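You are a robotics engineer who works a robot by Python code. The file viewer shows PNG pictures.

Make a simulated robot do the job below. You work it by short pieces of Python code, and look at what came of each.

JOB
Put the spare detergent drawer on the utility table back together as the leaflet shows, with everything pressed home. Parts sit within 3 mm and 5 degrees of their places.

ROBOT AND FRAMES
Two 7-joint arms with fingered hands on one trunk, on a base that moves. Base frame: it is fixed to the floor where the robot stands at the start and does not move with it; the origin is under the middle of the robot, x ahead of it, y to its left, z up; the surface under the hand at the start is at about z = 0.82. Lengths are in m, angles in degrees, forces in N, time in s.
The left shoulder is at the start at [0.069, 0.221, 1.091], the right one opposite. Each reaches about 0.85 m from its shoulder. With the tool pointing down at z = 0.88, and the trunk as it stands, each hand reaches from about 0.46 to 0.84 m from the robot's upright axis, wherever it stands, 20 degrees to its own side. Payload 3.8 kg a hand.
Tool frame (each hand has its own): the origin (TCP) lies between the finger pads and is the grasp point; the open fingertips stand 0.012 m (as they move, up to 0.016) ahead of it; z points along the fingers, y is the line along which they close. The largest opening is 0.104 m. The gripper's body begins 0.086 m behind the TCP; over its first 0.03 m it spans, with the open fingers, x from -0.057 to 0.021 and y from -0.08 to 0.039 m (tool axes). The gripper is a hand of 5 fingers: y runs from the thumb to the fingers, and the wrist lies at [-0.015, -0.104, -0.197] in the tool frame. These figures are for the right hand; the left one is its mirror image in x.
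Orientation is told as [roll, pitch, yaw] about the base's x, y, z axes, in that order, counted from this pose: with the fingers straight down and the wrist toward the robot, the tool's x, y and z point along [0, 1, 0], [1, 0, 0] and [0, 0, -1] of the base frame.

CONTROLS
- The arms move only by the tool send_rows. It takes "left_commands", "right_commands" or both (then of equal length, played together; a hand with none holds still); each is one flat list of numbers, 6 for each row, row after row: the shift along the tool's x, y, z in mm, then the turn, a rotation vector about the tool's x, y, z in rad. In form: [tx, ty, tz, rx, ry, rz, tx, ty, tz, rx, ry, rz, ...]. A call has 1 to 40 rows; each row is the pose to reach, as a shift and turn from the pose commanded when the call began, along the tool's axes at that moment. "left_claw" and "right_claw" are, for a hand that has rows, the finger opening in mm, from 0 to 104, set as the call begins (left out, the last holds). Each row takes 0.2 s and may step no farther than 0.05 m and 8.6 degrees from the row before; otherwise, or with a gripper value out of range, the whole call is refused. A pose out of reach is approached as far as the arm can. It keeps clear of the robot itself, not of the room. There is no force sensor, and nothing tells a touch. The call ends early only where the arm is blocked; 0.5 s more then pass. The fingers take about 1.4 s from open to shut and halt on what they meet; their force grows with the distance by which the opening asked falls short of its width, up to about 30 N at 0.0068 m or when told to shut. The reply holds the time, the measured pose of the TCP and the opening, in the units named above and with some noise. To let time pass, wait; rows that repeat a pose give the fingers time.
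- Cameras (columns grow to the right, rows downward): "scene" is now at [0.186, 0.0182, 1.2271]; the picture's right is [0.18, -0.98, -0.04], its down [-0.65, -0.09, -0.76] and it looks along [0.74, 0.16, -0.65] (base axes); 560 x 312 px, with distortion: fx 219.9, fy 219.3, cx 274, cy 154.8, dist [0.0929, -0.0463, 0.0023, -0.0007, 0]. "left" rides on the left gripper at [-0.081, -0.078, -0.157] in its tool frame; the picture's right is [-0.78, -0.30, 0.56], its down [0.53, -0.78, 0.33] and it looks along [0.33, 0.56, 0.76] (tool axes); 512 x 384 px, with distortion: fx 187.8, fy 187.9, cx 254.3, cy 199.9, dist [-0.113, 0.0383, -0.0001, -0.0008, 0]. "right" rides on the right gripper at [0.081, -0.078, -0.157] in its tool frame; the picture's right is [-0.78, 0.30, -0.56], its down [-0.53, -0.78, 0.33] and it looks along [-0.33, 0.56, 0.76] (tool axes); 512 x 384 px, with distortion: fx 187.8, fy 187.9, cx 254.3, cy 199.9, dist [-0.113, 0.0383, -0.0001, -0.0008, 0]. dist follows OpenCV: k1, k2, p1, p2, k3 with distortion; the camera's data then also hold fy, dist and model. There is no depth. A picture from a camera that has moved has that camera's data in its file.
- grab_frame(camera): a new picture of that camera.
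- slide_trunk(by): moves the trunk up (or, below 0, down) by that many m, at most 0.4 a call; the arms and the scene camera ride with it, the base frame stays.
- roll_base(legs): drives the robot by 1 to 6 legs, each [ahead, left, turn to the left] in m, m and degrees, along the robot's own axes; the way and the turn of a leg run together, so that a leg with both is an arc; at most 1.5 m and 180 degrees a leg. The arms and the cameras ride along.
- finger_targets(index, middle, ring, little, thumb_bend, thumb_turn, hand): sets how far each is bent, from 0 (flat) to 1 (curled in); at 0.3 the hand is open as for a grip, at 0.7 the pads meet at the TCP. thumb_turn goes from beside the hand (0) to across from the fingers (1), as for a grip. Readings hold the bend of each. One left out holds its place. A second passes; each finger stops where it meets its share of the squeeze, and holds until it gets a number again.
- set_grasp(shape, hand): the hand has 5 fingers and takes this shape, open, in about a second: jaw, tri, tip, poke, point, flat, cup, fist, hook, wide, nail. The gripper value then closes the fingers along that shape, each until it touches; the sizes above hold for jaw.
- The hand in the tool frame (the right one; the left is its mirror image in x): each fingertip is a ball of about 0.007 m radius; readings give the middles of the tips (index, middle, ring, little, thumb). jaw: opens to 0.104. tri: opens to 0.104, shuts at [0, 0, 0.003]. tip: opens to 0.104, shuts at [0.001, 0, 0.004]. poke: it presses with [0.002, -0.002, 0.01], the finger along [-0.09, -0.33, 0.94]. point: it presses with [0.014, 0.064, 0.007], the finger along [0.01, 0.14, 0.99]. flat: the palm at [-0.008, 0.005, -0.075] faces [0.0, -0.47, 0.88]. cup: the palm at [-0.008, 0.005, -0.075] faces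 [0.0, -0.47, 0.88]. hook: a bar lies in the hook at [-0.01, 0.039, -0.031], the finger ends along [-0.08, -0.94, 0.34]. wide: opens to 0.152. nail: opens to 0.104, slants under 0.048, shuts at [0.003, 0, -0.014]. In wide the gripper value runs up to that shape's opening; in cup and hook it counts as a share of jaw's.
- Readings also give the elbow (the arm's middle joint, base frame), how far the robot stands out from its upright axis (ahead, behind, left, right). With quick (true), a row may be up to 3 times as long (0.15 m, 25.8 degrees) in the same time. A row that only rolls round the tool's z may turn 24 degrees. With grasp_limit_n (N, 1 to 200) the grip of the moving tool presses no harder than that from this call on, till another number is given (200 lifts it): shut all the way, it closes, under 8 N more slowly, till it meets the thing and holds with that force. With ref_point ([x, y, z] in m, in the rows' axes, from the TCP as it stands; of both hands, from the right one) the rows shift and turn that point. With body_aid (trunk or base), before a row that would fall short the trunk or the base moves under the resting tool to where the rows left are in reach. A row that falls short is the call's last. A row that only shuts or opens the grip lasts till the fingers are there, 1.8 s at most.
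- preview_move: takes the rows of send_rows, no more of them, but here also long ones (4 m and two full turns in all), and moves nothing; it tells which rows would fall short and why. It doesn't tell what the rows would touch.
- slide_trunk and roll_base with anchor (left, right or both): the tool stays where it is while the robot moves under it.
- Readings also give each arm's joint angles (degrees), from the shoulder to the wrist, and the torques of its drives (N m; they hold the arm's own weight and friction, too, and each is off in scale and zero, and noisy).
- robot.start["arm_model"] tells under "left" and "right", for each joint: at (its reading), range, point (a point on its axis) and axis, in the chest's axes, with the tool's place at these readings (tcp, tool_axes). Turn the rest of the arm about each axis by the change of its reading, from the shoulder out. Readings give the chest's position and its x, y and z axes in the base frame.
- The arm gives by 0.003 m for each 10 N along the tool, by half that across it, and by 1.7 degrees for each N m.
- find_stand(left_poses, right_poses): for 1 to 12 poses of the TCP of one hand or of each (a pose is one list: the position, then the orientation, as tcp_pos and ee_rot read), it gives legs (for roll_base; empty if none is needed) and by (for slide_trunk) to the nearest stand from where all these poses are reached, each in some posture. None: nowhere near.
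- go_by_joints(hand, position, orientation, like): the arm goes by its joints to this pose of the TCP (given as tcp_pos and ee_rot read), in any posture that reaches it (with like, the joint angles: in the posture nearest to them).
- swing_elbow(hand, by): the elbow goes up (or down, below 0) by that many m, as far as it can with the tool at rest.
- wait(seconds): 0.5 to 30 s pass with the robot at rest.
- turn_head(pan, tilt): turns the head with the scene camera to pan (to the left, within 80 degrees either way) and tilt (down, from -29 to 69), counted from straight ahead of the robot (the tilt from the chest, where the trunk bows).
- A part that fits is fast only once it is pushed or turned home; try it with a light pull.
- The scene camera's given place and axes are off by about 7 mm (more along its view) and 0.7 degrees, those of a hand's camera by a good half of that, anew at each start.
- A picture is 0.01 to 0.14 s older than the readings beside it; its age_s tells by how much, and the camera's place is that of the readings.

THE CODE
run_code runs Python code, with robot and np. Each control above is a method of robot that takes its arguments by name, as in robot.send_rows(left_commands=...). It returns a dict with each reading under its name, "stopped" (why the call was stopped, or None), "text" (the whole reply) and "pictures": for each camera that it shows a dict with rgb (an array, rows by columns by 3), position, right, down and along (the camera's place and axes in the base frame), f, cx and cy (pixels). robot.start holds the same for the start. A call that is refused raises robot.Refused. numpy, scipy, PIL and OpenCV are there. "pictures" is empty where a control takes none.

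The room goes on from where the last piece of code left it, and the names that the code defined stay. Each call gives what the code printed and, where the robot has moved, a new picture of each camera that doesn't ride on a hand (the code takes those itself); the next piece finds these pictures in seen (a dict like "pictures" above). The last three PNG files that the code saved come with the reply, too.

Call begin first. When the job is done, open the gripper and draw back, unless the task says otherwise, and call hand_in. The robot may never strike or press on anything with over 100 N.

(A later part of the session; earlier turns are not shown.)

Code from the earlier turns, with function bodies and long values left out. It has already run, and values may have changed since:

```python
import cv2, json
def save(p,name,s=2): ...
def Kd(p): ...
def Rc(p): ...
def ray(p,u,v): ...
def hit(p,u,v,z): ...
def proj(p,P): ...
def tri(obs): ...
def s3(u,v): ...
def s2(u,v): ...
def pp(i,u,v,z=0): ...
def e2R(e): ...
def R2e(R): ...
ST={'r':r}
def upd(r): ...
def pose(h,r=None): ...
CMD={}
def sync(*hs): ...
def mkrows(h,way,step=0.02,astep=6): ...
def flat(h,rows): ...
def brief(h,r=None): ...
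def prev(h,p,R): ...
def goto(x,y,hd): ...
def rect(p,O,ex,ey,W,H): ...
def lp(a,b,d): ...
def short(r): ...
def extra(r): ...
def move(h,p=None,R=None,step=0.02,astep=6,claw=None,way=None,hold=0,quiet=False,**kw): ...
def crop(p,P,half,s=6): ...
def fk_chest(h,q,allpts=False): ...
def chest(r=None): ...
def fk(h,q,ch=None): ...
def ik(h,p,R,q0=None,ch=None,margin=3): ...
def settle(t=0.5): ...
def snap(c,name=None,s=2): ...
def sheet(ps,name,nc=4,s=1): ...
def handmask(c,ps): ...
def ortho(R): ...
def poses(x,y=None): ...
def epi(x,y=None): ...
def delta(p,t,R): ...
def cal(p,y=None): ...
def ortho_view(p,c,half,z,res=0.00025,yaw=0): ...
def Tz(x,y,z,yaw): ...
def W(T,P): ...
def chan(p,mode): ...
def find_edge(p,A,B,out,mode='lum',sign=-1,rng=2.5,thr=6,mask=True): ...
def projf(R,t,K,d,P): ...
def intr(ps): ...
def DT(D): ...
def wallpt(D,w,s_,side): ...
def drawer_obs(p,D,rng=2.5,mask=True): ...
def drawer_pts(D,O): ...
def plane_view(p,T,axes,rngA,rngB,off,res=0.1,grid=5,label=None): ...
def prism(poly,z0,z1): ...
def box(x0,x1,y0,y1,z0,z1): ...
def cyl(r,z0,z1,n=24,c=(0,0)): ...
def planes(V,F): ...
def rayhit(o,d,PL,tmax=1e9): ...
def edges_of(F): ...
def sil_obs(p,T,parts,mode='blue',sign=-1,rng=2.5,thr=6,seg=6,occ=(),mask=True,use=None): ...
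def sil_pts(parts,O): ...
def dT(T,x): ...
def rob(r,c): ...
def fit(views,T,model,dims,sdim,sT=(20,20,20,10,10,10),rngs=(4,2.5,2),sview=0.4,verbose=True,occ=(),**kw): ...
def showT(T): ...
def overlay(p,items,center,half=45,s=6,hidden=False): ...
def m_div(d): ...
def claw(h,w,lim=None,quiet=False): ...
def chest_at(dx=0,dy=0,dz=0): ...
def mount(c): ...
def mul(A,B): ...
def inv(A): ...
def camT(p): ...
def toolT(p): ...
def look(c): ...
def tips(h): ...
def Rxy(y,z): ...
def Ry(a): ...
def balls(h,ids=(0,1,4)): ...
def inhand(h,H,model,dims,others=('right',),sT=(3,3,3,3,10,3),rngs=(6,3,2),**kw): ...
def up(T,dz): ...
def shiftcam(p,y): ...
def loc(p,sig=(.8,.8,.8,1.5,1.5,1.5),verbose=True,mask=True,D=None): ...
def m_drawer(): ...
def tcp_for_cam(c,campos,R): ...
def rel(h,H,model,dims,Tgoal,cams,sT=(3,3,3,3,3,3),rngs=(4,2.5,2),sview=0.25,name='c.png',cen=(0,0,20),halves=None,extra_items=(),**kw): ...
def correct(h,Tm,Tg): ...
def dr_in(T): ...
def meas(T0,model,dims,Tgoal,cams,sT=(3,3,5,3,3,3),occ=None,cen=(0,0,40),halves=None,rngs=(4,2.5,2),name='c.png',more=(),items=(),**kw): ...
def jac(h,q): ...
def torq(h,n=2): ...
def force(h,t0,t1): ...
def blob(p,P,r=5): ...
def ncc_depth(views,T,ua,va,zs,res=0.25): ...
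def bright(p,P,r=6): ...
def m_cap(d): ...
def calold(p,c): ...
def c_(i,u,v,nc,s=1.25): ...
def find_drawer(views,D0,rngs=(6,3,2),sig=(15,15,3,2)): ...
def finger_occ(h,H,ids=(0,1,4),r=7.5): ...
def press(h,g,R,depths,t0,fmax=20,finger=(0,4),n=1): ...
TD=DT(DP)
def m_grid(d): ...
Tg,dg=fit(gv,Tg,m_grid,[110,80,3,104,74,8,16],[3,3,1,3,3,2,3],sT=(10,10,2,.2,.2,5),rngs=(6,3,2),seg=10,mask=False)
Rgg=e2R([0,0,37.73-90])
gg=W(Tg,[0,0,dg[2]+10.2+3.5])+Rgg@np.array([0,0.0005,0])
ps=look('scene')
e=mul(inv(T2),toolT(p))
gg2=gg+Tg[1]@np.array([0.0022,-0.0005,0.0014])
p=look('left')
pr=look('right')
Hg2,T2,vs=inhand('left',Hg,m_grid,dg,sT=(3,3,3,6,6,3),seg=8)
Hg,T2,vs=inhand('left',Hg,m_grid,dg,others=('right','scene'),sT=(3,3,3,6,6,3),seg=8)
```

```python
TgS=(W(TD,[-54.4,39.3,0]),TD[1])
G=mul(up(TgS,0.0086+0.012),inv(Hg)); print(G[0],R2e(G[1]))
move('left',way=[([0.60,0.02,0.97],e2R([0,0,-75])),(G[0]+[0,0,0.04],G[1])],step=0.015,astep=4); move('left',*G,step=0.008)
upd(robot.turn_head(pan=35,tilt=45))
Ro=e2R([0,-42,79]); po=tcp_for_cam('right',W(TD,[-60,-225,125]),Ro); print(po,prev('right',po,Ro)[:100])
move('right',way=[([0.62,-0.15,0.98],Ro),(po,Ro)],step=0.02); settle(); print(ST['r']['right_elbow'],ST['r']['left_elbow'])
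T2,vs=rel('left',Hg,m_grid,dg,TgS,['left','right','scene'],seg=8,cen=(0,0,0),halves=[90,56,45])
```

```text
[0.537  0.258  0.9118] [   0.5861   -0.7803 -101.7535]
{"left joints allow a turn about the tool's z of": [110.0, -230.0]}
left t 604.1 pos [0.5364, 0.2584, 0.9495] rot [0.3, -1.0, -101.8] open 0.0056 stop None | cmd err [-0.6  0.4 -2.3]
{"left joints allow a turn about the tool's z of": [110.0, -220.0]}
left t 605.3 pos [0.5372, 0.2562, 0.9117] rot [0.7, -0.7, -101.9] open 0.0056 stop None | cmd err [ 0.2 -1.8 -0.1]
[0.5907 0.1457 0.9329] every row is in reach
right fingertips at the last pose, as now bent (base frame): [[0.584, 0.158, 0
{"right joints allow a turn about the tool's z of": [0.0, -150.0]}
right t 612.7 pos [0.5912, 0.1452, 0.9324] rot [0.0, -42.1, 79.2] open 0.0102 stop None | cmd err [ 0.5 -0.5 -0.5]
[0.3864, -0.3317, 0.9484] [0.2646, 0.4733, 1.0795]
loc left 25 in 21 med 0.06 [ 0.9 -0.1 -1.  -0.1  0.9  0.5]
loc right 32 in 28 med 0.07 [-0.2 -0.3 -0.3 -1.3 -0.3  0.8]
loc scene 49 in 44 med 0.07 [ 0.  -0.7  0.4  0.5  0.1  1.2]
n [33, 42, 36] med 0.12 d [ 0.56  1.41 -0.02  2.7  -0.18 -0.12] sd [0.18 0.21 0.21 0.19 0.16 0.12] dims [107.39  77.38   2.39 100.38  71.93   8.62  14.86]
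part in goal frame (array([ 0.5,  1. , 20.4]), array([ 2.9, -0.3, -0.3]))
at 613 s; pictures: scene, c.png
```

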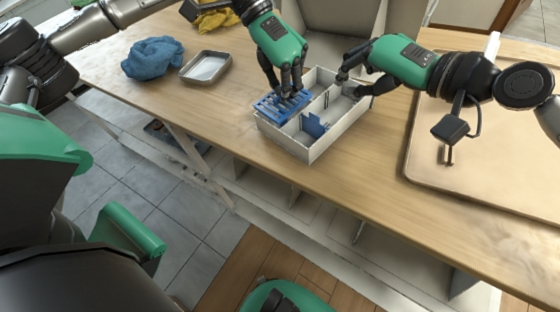

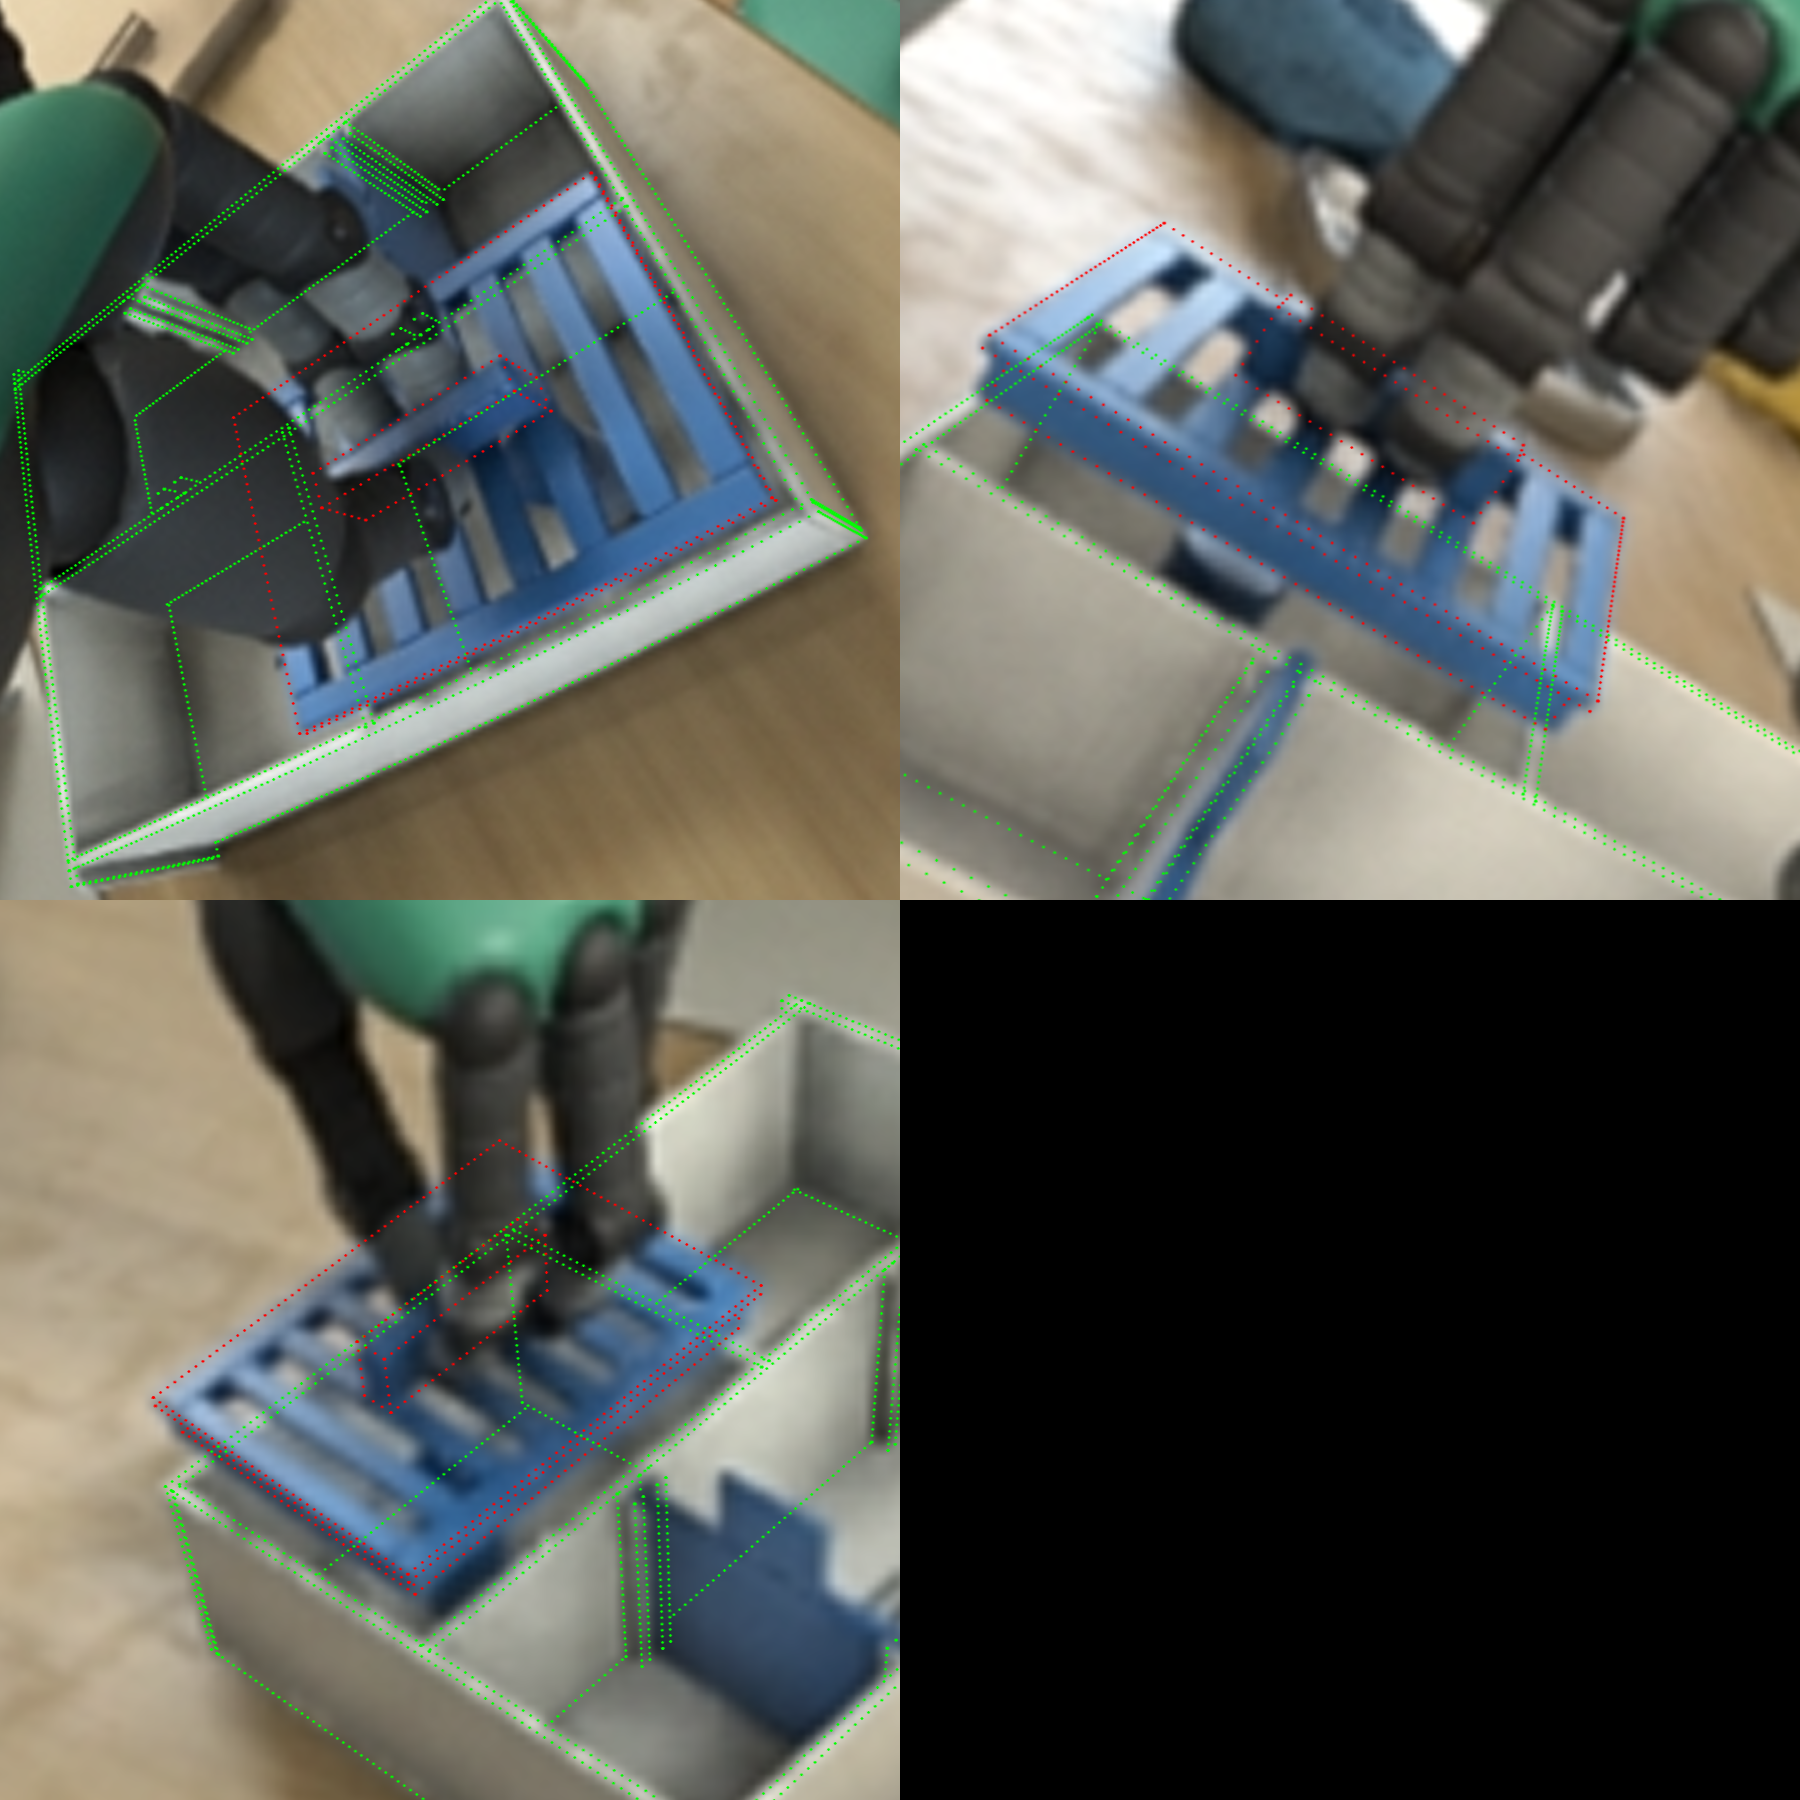

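```python
Hg=mul(inv(toolT(vs[0])),T2)
G=correct('left',T2,up(TgS,0.0086+0.002)); move('left',*G,step=0.003,astep=1); settle()
T2,vs=rel('left',Hg,m_grid,dg,TgS,['left','right','scene'],seg=8,cen=(0,0,0),halves=[90,56,45]); print(ST['r']['left_opening'],ST['r']['left_fingertips'])
```

```text
{"left joints allow a turn about the tool's z of": [110.0, -220.0]}
left t 614.2 pos [0.5353, 0.2567, 0.9003] rot [0.5, -3.5, -101.6] open 0.0068 stop None | cmd err [-1.2 -1.3 -1.8]
loc left 17 in 14 med 0.11 [-0.   0.6 -0.7 -0.3  0.3  0.9]
loc right 33 in 27 med 0.13 [-0.4 -0.2 -0.  -0.6 -0.6  1.1]
loc scene 48 in 43 med 0.07 [-0.1 -0.6  0.   0.4 -0.2  1.3]
n [33, 41, 36] med 0.17 d [-0.15  0.11  0.31 -0.08  0.19  0.08] sd [0.18 0.21 0.21 0.19 0.16 0.13] dims [107.39  77.38   2.39 100.38  71.93   8.62  14.86]
part in goal frame (array([-0.6,  0.3, 10.3]), array([-0.05,  0.13,  0.14]))
0.0068 [[-0.0085, 0.0094, 0.0043], [0.0085, 0.0081, 0.0037], [0.0252, -0.0041, -0.0659], [0.037, -0.0041, -0.0706], [-0.0001, -0.0111, 0.0017]]
at 615 s; pictures: scene, c.png
```

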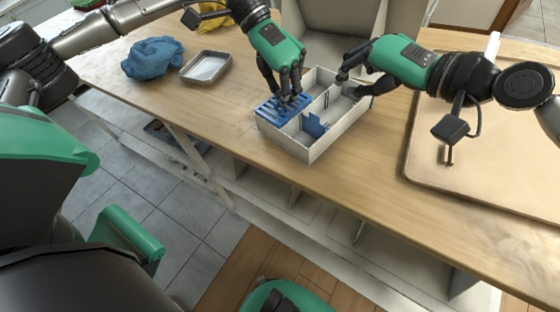

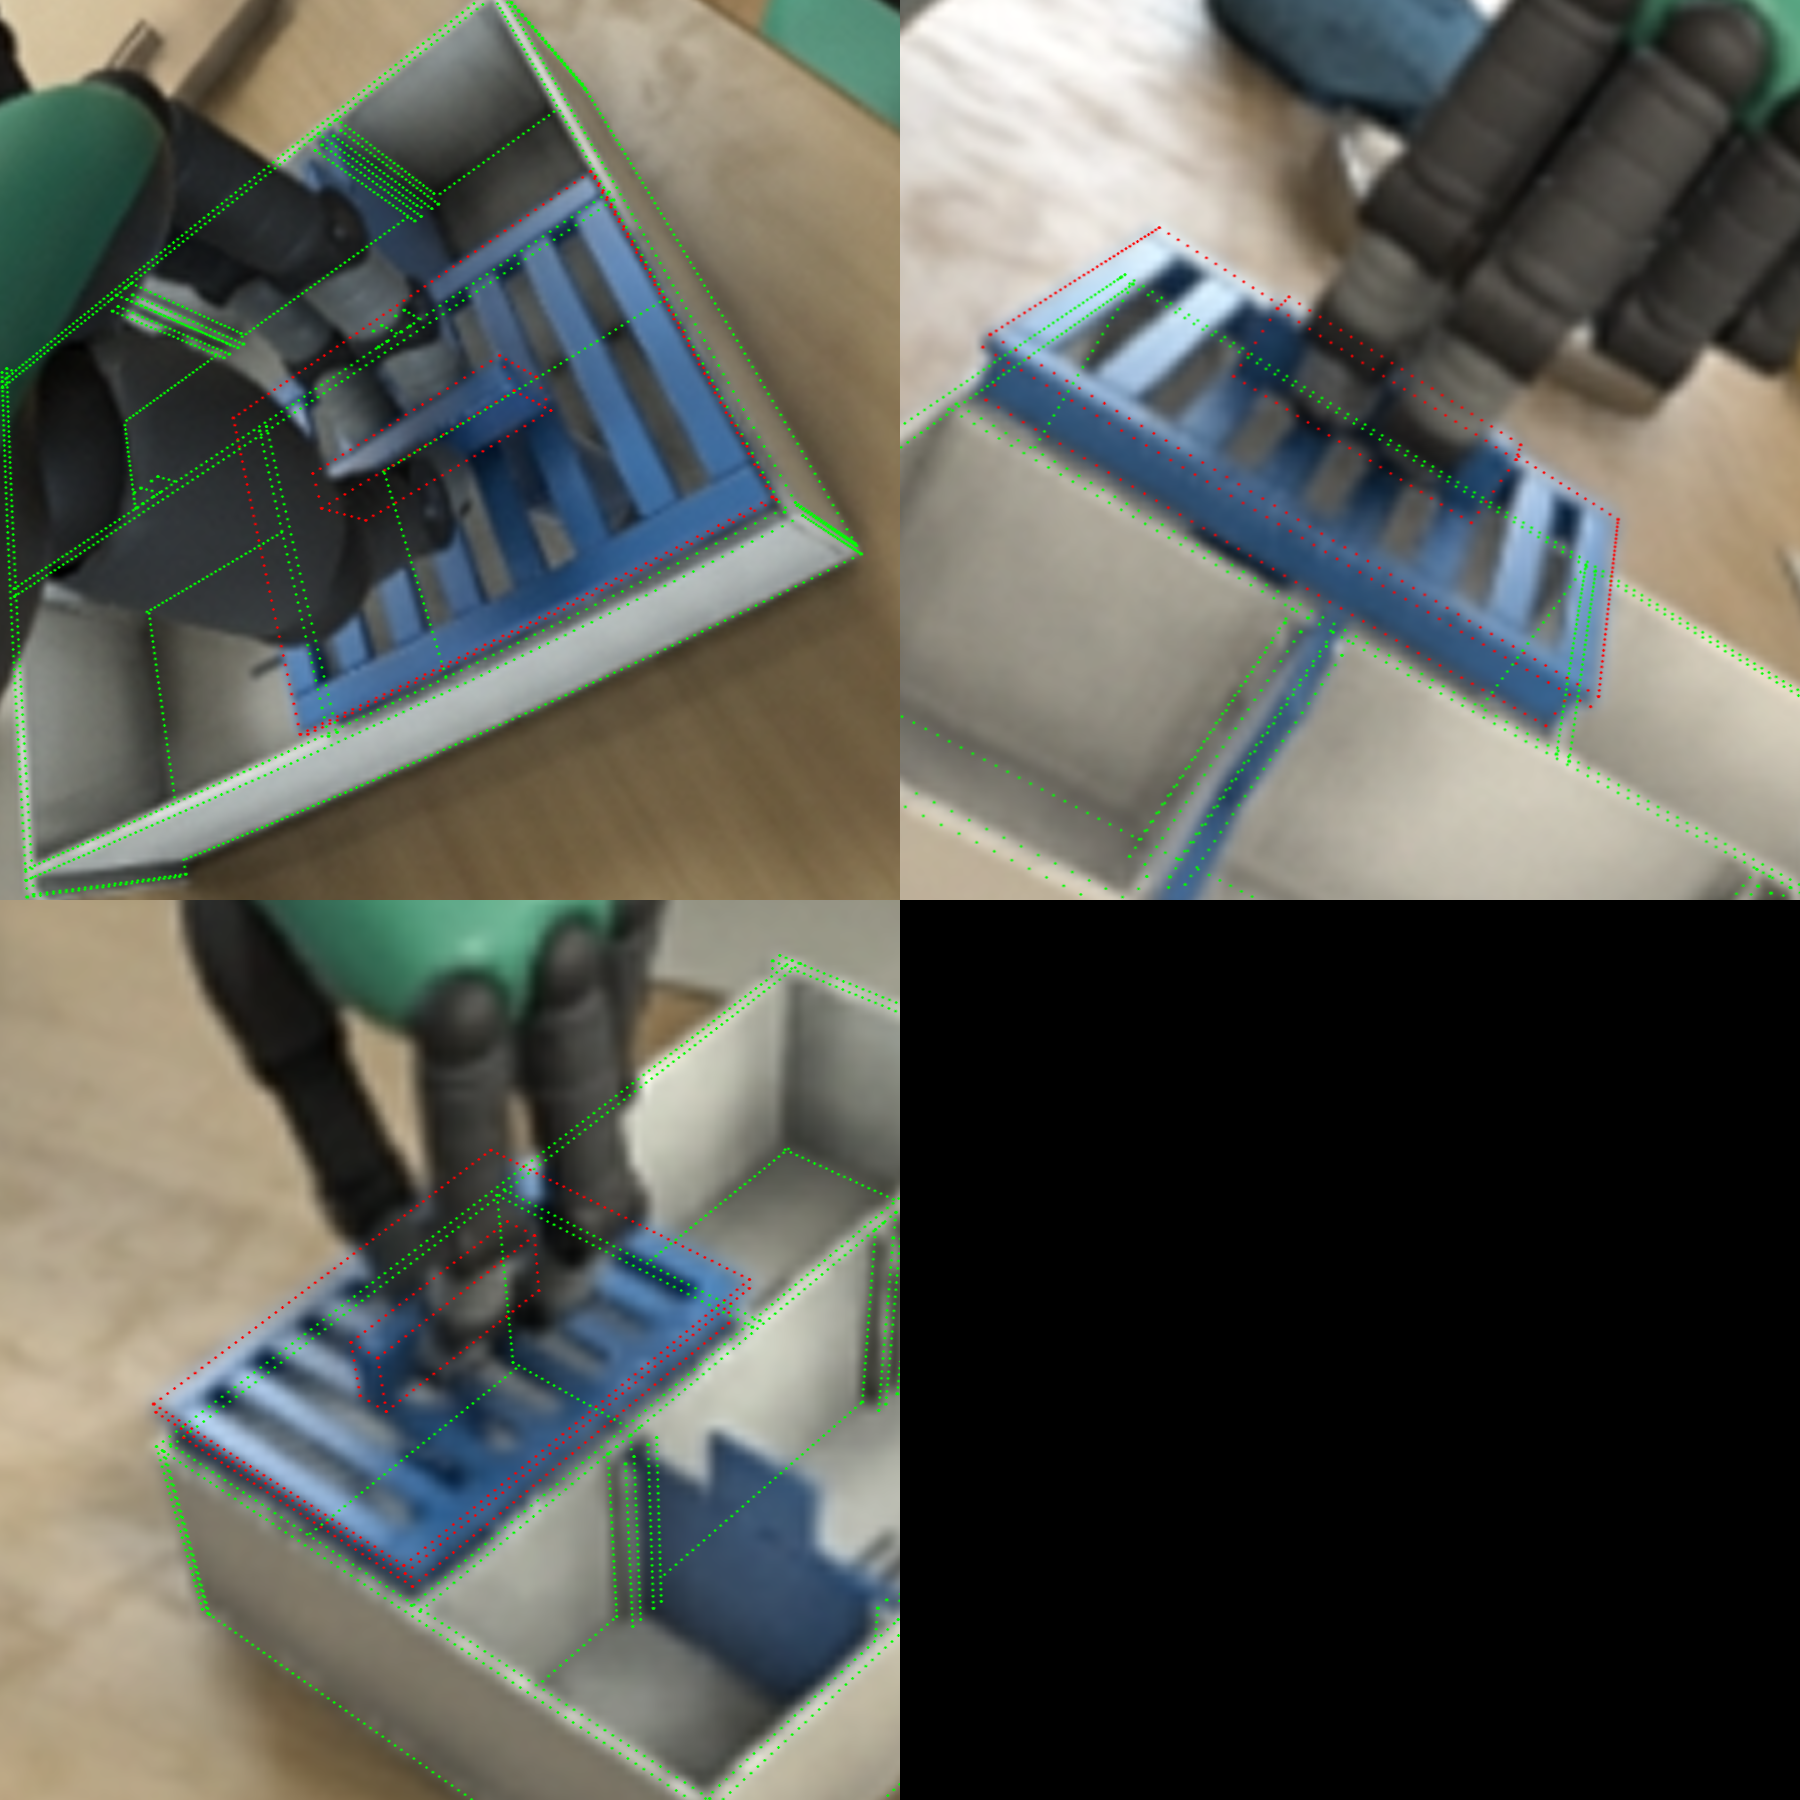

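```python
import inspect
print(dg); print(showT(mul(inv(TD),TgS)))
G=correct('left',T2,TgS)
move('left',G[0]+[0,0,0.010],G[1],step=0.002)
t0=torq('left',3)
press('left',G[0],G[1],[-8.5,-7,-5.5,-4],t0,fmax=4)
T3,vs=rel('left',Hg,m_grid,dg,TgS,['left','right'],occ=dr_in(TgS))
```

```text
[107.3932  77.3798   2.3856 100.3831  71.929    8.6233  14.8632]
(array([-54.4,  39.3,   0. ]), array([0., 0., 0.]))
{"left joints allow a turn about the tool's z of": [110.0, -220.0]}
left t 615.2 pos [0.5352, 0.2555, 0.8999] rot [0.5, -3.5, -101.6] open 0.0068 stop None | cmd err [-1.8 -2.  -1.8]
-8.5 z 898.9 lag [-0.1 -1.1 -1.3] F [-0.1  0.3  0.2] tips [[-7.8, 6.9, 3.9], [-0.1, -11.1, 1.7]]
-7 z 898.0 lag [-1.5 -1.2 -0.7] F [0.4 0.2 0.1] tips [[-7.8, 6.9, 3.9], [-0.1, -11.1, 1.7]]
-5.5 z 896.5 lag [ 0.4 -1.1 -0.7] F [1.  0.2 0.2] tips [[-7.4, 7.4, 3.9], [-0.1, -11.1, 1.7]]
-4 z 895.4 lag [ 0.3 -0.6 -0.3] F [ 0.8 -0.  -0.3] tips [[-7.4, 7.4, 3.9], [-0.1, -11.1, 1.7]]
loc left 18 in 18 med 0.1 [ 0.1  0.4 -0.4  0.2  0.6  0.7]
loc right 38 in 32 med 0.13 [-0.4 -0.2 -0.4 -0.3 -0.9  0.8]
n [11, 33] med 0.09 d [-0.47 -0.3   0.37  0.02 -2.4   0.39] sd [0.27 0.42 0.25 0.38 0.26 0.21] dims [107.39  77.38   2.39 100.38  71.93   8.62  14.86]
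part in goal frame (array([-0.1, -0.4,  5. ]), array([ 0.04, -2.42,  0.38]))
at 621 s; pictures: scene, c.png
```

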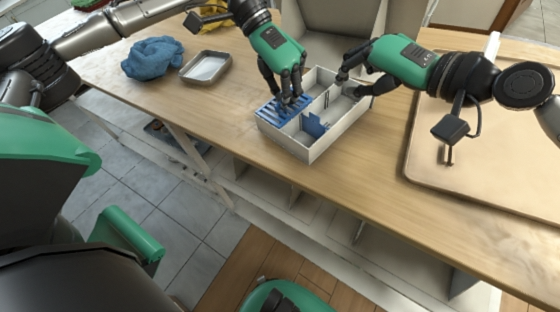

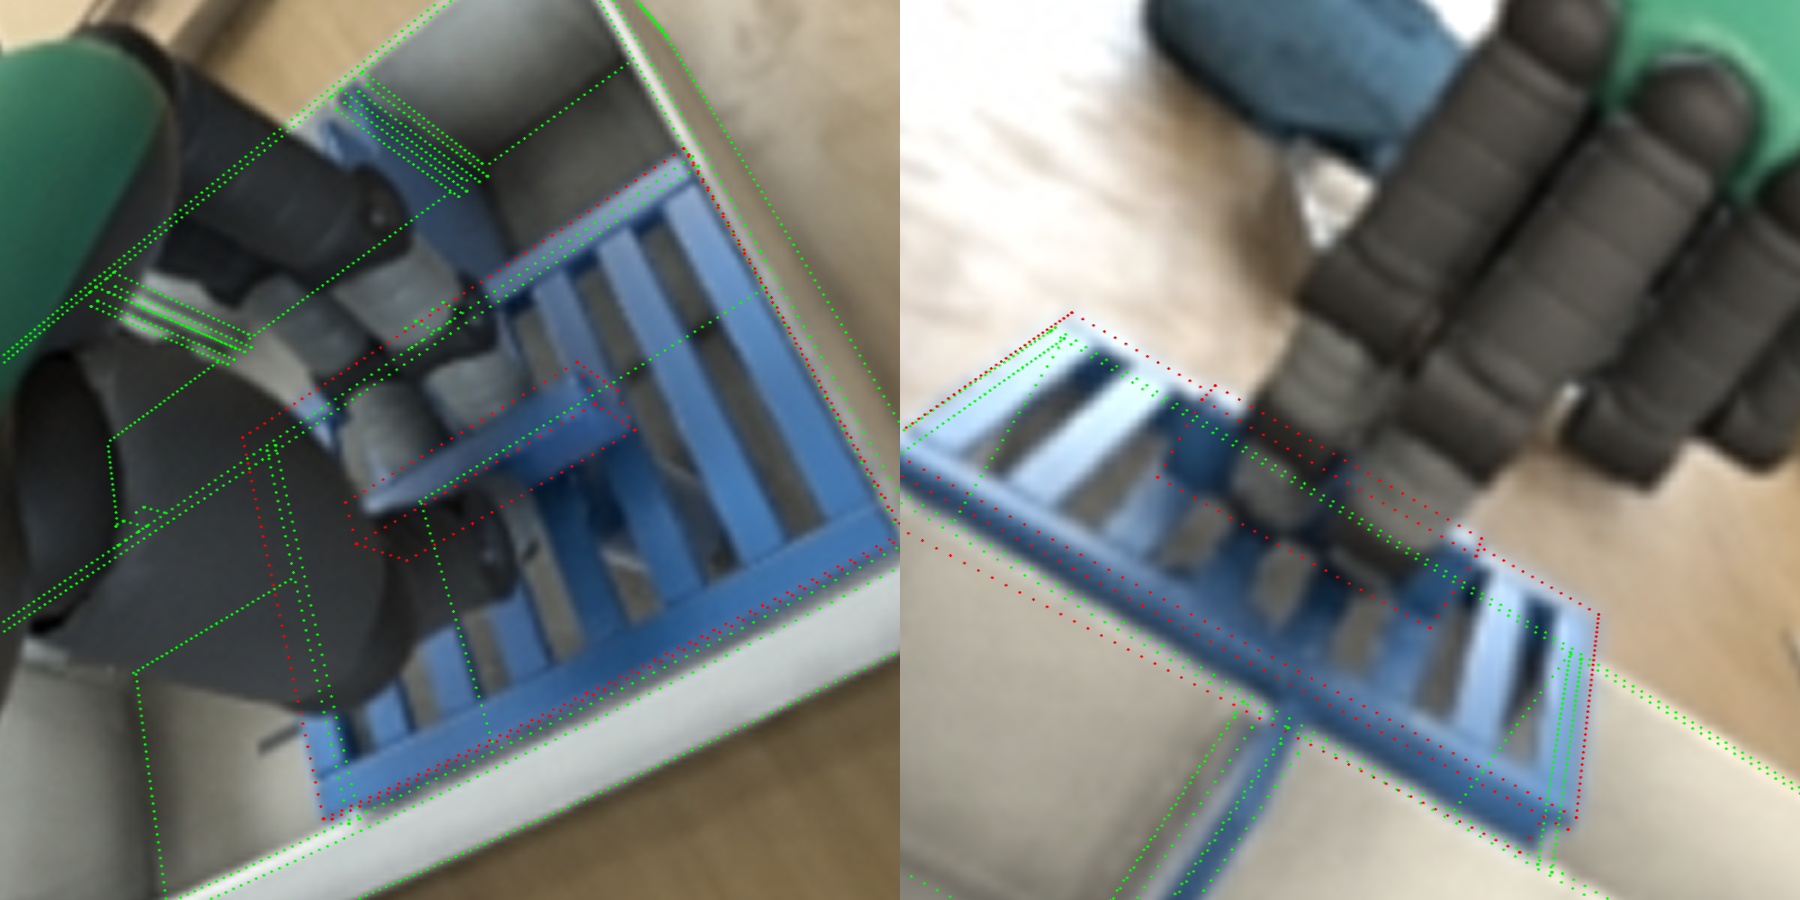

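```python
press('left',G[0],G[1],[-3,-2,-1],t0,fmax=4)
T4,vs=rel('left',mul(inv(pose('left')),T3),m_grid,dg,TgS,['left','right','scene'],occ=dr_in(TgS))
```

```text
-3 z 894.0 lag [-0.5 -1.4 -0.7] F [ 1.   0.1 -0.3] tips [[-7.4, 7.4, 3.9], [-0.1, -11.1, 1.7]]
-2 z 893.0 lag [-1.5 -1.  -0.7] F [-0.2 -0.1  0.1] tips [[-7.4, 7.0, 4.6], [-0.3, -12.0, 2.9]]
-1 z 893.1 lag [-1.7 -1.1  0.4] F [-0.3  0.3 -0.1] tips [[-8.2, 8.3, 4.3], [-0.3, -10.8, 3.0]]
loc left 21 in 14 med 0.16 [ 0.1  0.7 -0.6  0.2  0.5  0.6]
loc right 37 in 30 med 0.13 [-0.4 -0.4 -0.7 -0.8 -0.5  1.2]
loc scene 53 in 41 med 0.09 [-0.2 -0.4  0.3  0.2 -0.2  0.7]
n [11, 32, 21] med 0.09 d [-1.54 -1.39 -2.9  -0.52  1.56 -0.17] sd [0.25 0.36 0.22 0.36 0.23 0.19] dims [107.39  77.38   2.39 100.38  71.93   8.62  14.86]
part in goal frame (array([-0.4, -0.3,  2. ]), array([-0.46, -0.85,  0.22]))
at 624 s; pictures: scene, c.png
```

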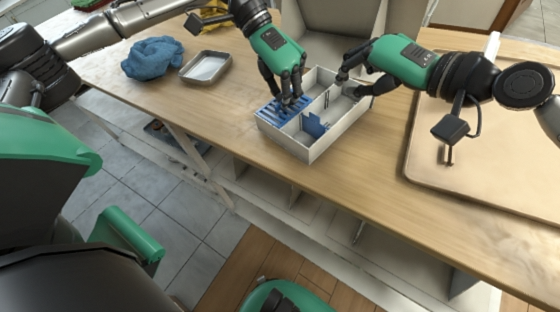

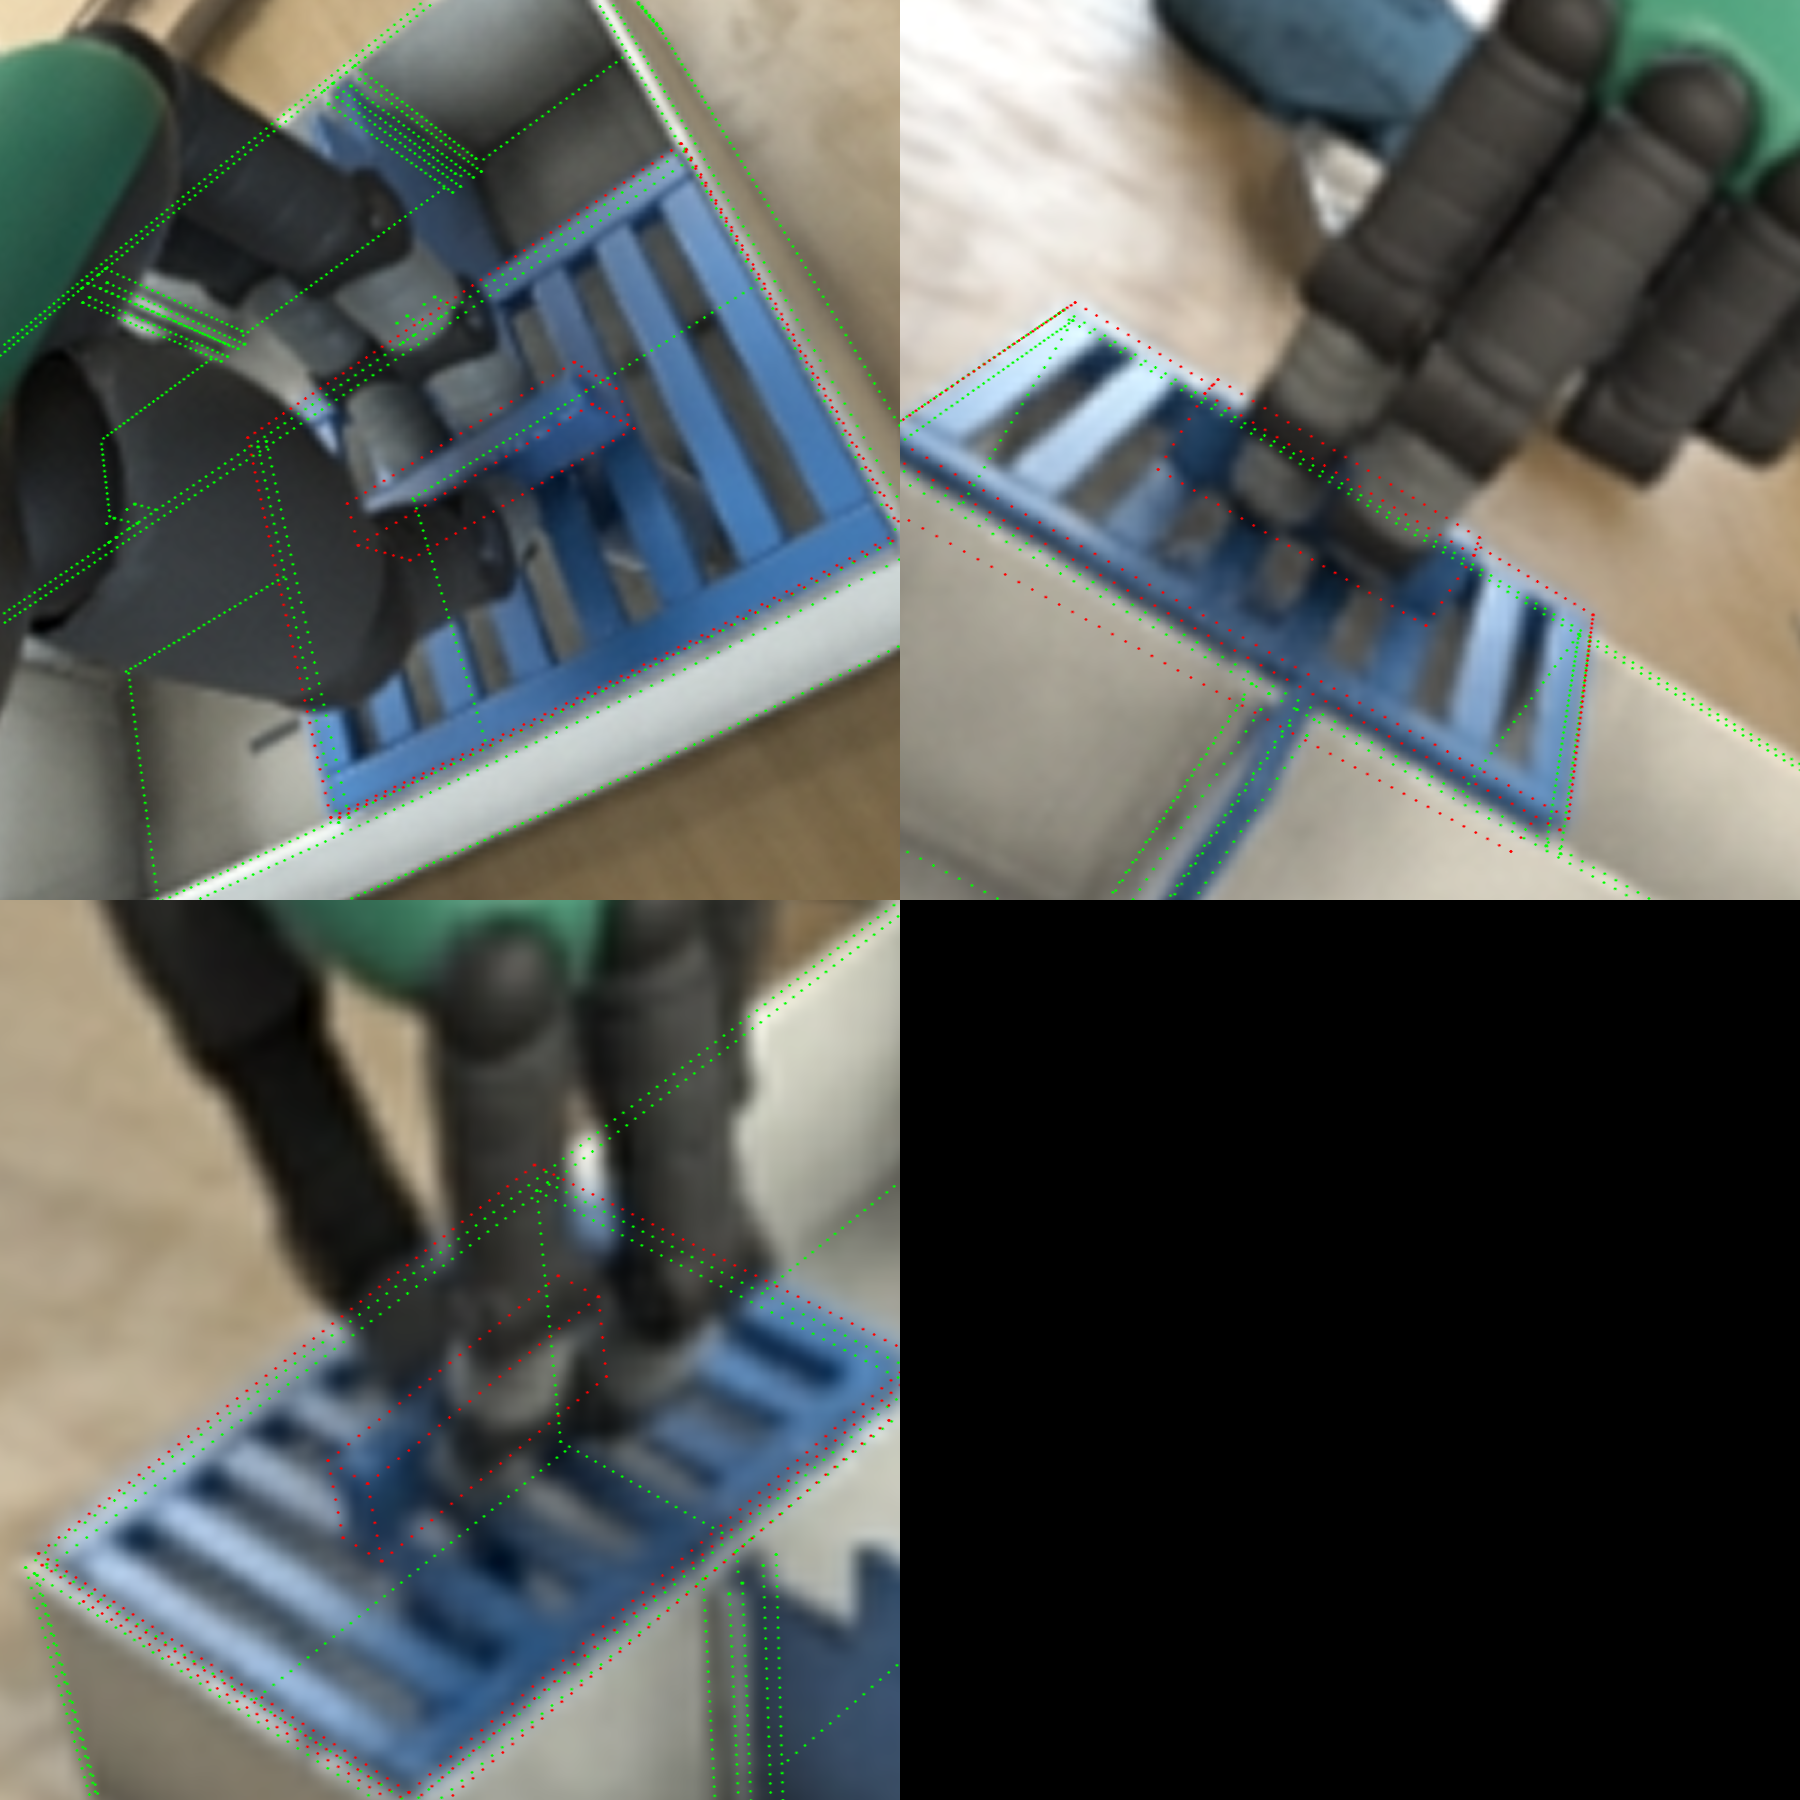

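```python
press('left',G[0],G[1],[0,1,2,3],t0,fmax=4)
T5,vs=meas(T4,m_grid,dg,TgS,['left','right','scene'],cen=(0,0,5),halves=[75,60,35],occ=dr_in(TgS))
```

```text
0 z 890.8 lag [-0.6 -1.3 -0.9] F [-0.4 -1.  -3.2] tips [[-8.2, 8.3, 4.3], [-0.3, -10.8, 3.0]]
1 z 890.7 lag [-0.9 -1.2 -0. ] F [-0.9 -1.7 -5.4] tips [[-7.4, 7.1, 4.1], [0.2, -12.9, 3.1]]
loc left 21 in 15 med 0.1 [-0.   0.3 -1.   0.2  0.1  1.1]
loc right 35 in 30 med 0.16 [-0.7 -0.3 -0.3  0.2 -1.1  1. ]
loc scene 52 in 47 med 0.09 [-0.1 -0.5  0.4  0.2 -0.2  0.5]
n [11, 33, 21] med 0.08 d [-0.58  0.14 -0.87  0.97  0.61  0.01] sd [0.24 0.35 0.21 0.36 0.22 0.19] dims [107.39  77.38   2.39 100.38  71.93   8.62  14.86]
part in goal frame (array([-0.9, -0.1,  1.2]), array([ 0.51, -0.24,  0.23]))
at 626 s; pictures: scene, c.png
```

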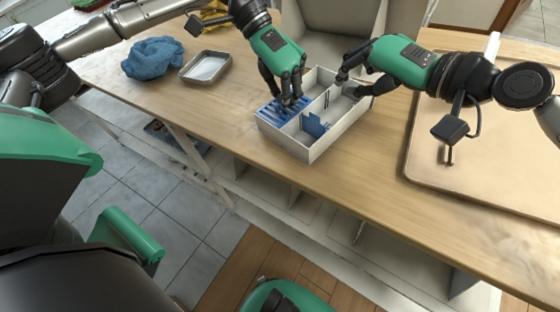

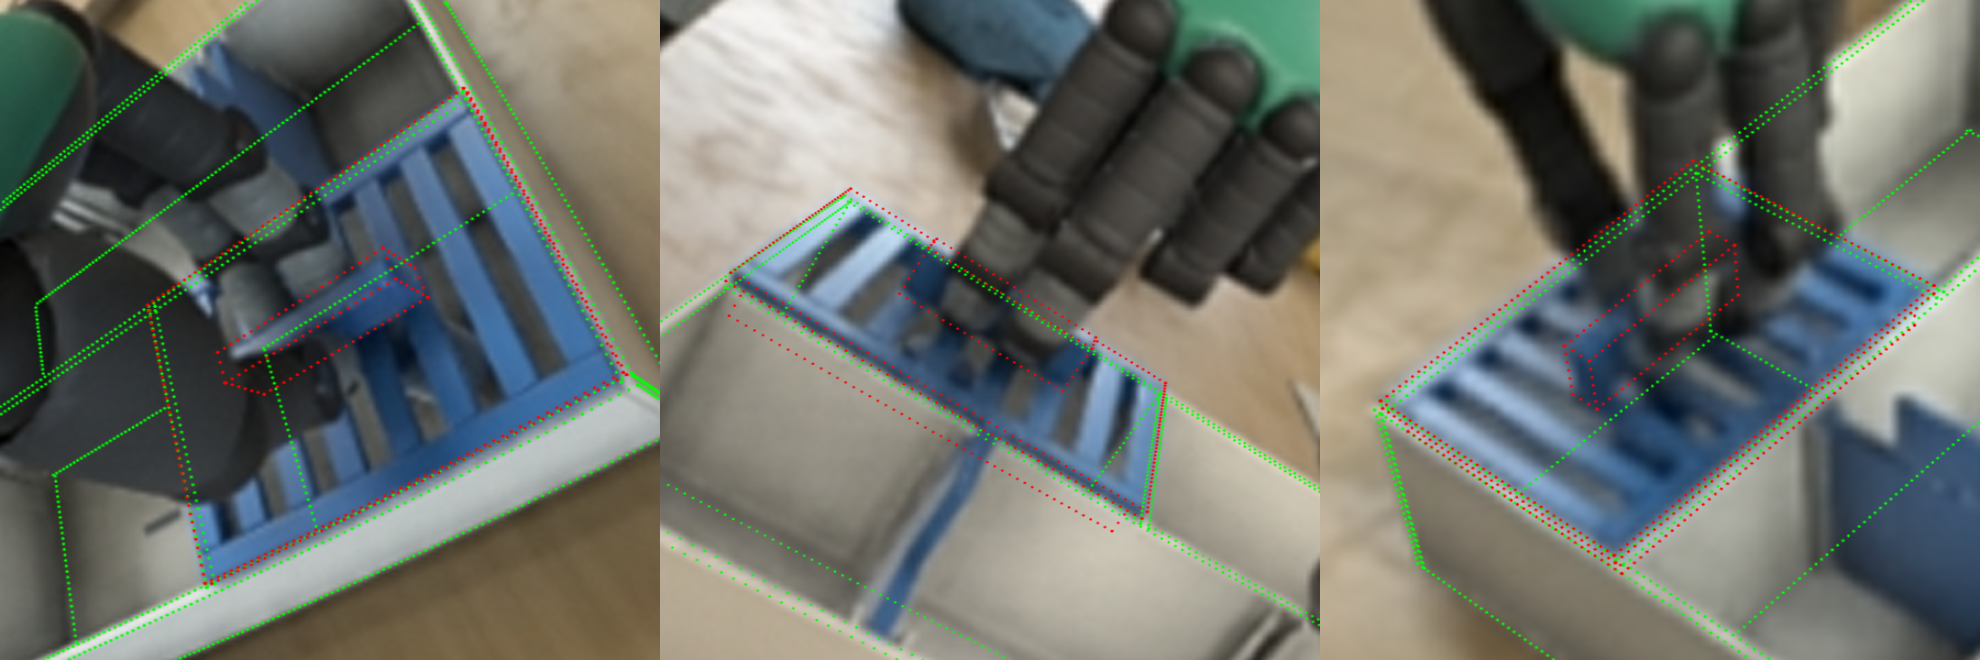

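```python
move('left',G[0]+[0,0,0.0],G[1],quiet=True)
Ggrip=CMD['left']
claw('left',24)
move('left',G[0]+[0,0,0.045],G[1],step=0.01)
T6,vs=meas(T5,m_grid,dg,TgS,['left','right','scene'],cen=(0,0,5),halves=[60,60,35],occ=dr_in(TgS))
```

```text
tri 24 0.0281 [0.61, 0.61, 0.95, 0.97, 0.57, 1.0] [[-7.2, 19.4, 4.7], [8.2, 19.3, 3.9], [25.4, -7.3, -56.0], [35.9, -7.8, -63.1], [0.6, -23.0, 3.0]]
{"left joints allow a turn about the tool's z of": [110.0, -240.0]}
left t 629.9 pos [0.5358, 0.256, 0.9348] rot [0.5, -3.4, -101.6] open 0.0231 stop None | cmd err [-1.2 -1.5 -1.9]
loc left 21 in 16 med 0.14 [-0.2  0.6 -0.5 -0.6  0.1 -0.1]
loc right 35 in 32 med 0.13 [-0.6 -0.3 -0.5  0.7 -1.1  0.9]
loc scene 49 in 44 med 0.1 [-0.1 -0.4  0.2  0.4 -0.3  0.6]
n [37, 39, 25] med 0.1 d [ 0.84 -0.03 -0.13 -0.11  0.33 -0.06] sd [0.18 0.27 0.21 0.31 0.18 0.14] dims [107.39  77.38   2.39 100.38  71.93   8.62  14.86]
part in goal frame (array([-0.1, -0.2,  1. ]), array([0.39, 0.09, 0.18]))
at 630 s; pictures: scene, c.png
```

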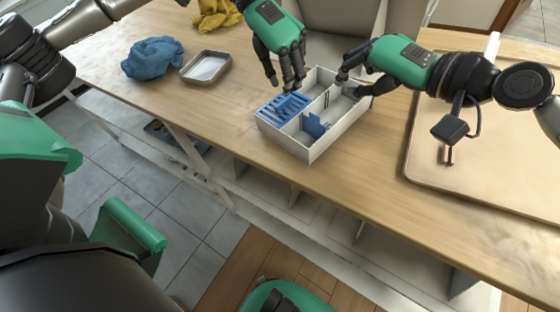

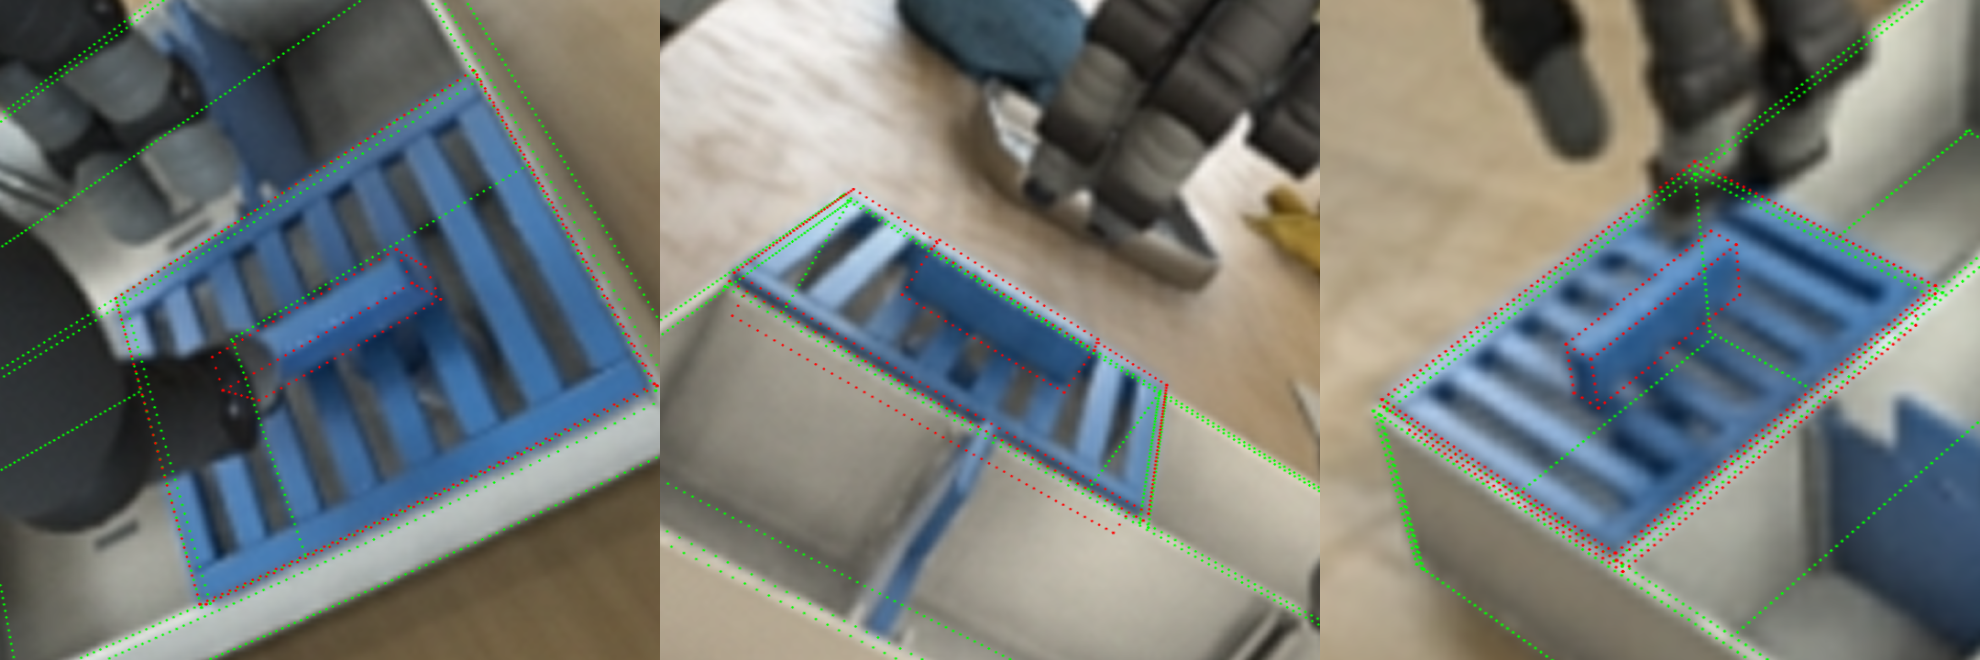

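```python
top=W(T6,(0,0,17.25)); print(top)
Rp=e2R([0,0,-11])
print(prev('left',top+[0,0,0.04],Rp))
move('left',top+[0,0,0.045],Rp,astep=8)
upd(robot.set_grasp(shape='tip',hand='left')); claw('left',3,lim=30)
move('left',top+[0,0,0.02],Rp,step=0.01)
vs=[loc(look(c)) for c in ['left','right','scene']]
tips=np.array(ST['r']['left_fingertips']); print(tips)
P=pose('left')
ims=[]
for v,hf in zip(vs,[60,50,30]):
    ims.append(cv2.resize(overlay(v,[(T6,m_grid(dg),(255,0,0)),((P[0],P[1]),[box(-1,1,-1,1,12,14)],(255,255,0))],top,hf,int(round(330/hf))),(660,660)))
sheet(ims,'c.png',3)
```

```text
[0.536  0.2591 0.8931]
every row is in reach
left fingertips at the last pose, as now bent (base frame): [[0.552, 0.246, 0.928], [0.556, 0.263, 0.928], [0.533, 0.284, 0.987], [0.534, 0.295, 0.994], [0.516, 0.262, 0.928]]
{"left joints allow a turn about the tool's z of": [200.0, -130.0]}
left t 632.7 pos [0.5349, 0.2572, 0.9369] rot [0.1, 0.0, -11.0] open 0.0231 stop None | cmd err [-1.1 -1.9 -1.2]
tip 3 0.0025 [0.67, 0.93, 0.95, 0.96, 0.69, 1.0] [[-0.2, 8.8, 4.2], [8.5, -3.9, -47.2], [25.5, -6.3, -54.3], [36.3, -8.1, -62.0], [0.1, -9.7, 3.1]]
{"left joints allow a turn about the tool's z of": [200.0, -130.0]}
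left t 639.4 pos [0.5365, 0.2573, 0.9122] rot [0.1, 0.1, -11.0] open 0.0025 stop None | cmd err [ 0.5 -1.8 -0.9]
loc left 43 in 32 med 0.07 [-0.4  0.8 -0.5  0.1  0.9  1.7]
loc right 35 in 31 med 0.12 [-0.8 -0.3 -0.4  0.7 -1.2  1. ]
loc scene 52 in 45 med 0.09 [-0.1 -0.4  0.2  0.4 -0.3  0.7]
[[-0.0002  0.0088  0.0042]
 [ 0.0085 -0.0039 -0.0472]
 [ 0.0255 -0.0063 -0.0543]
 [ 0.0363 -0.0081 -0.062 ]
 [ 0.0001 -0.0097  0.0031]]
at 639 s; pictures: scene, c.png
```

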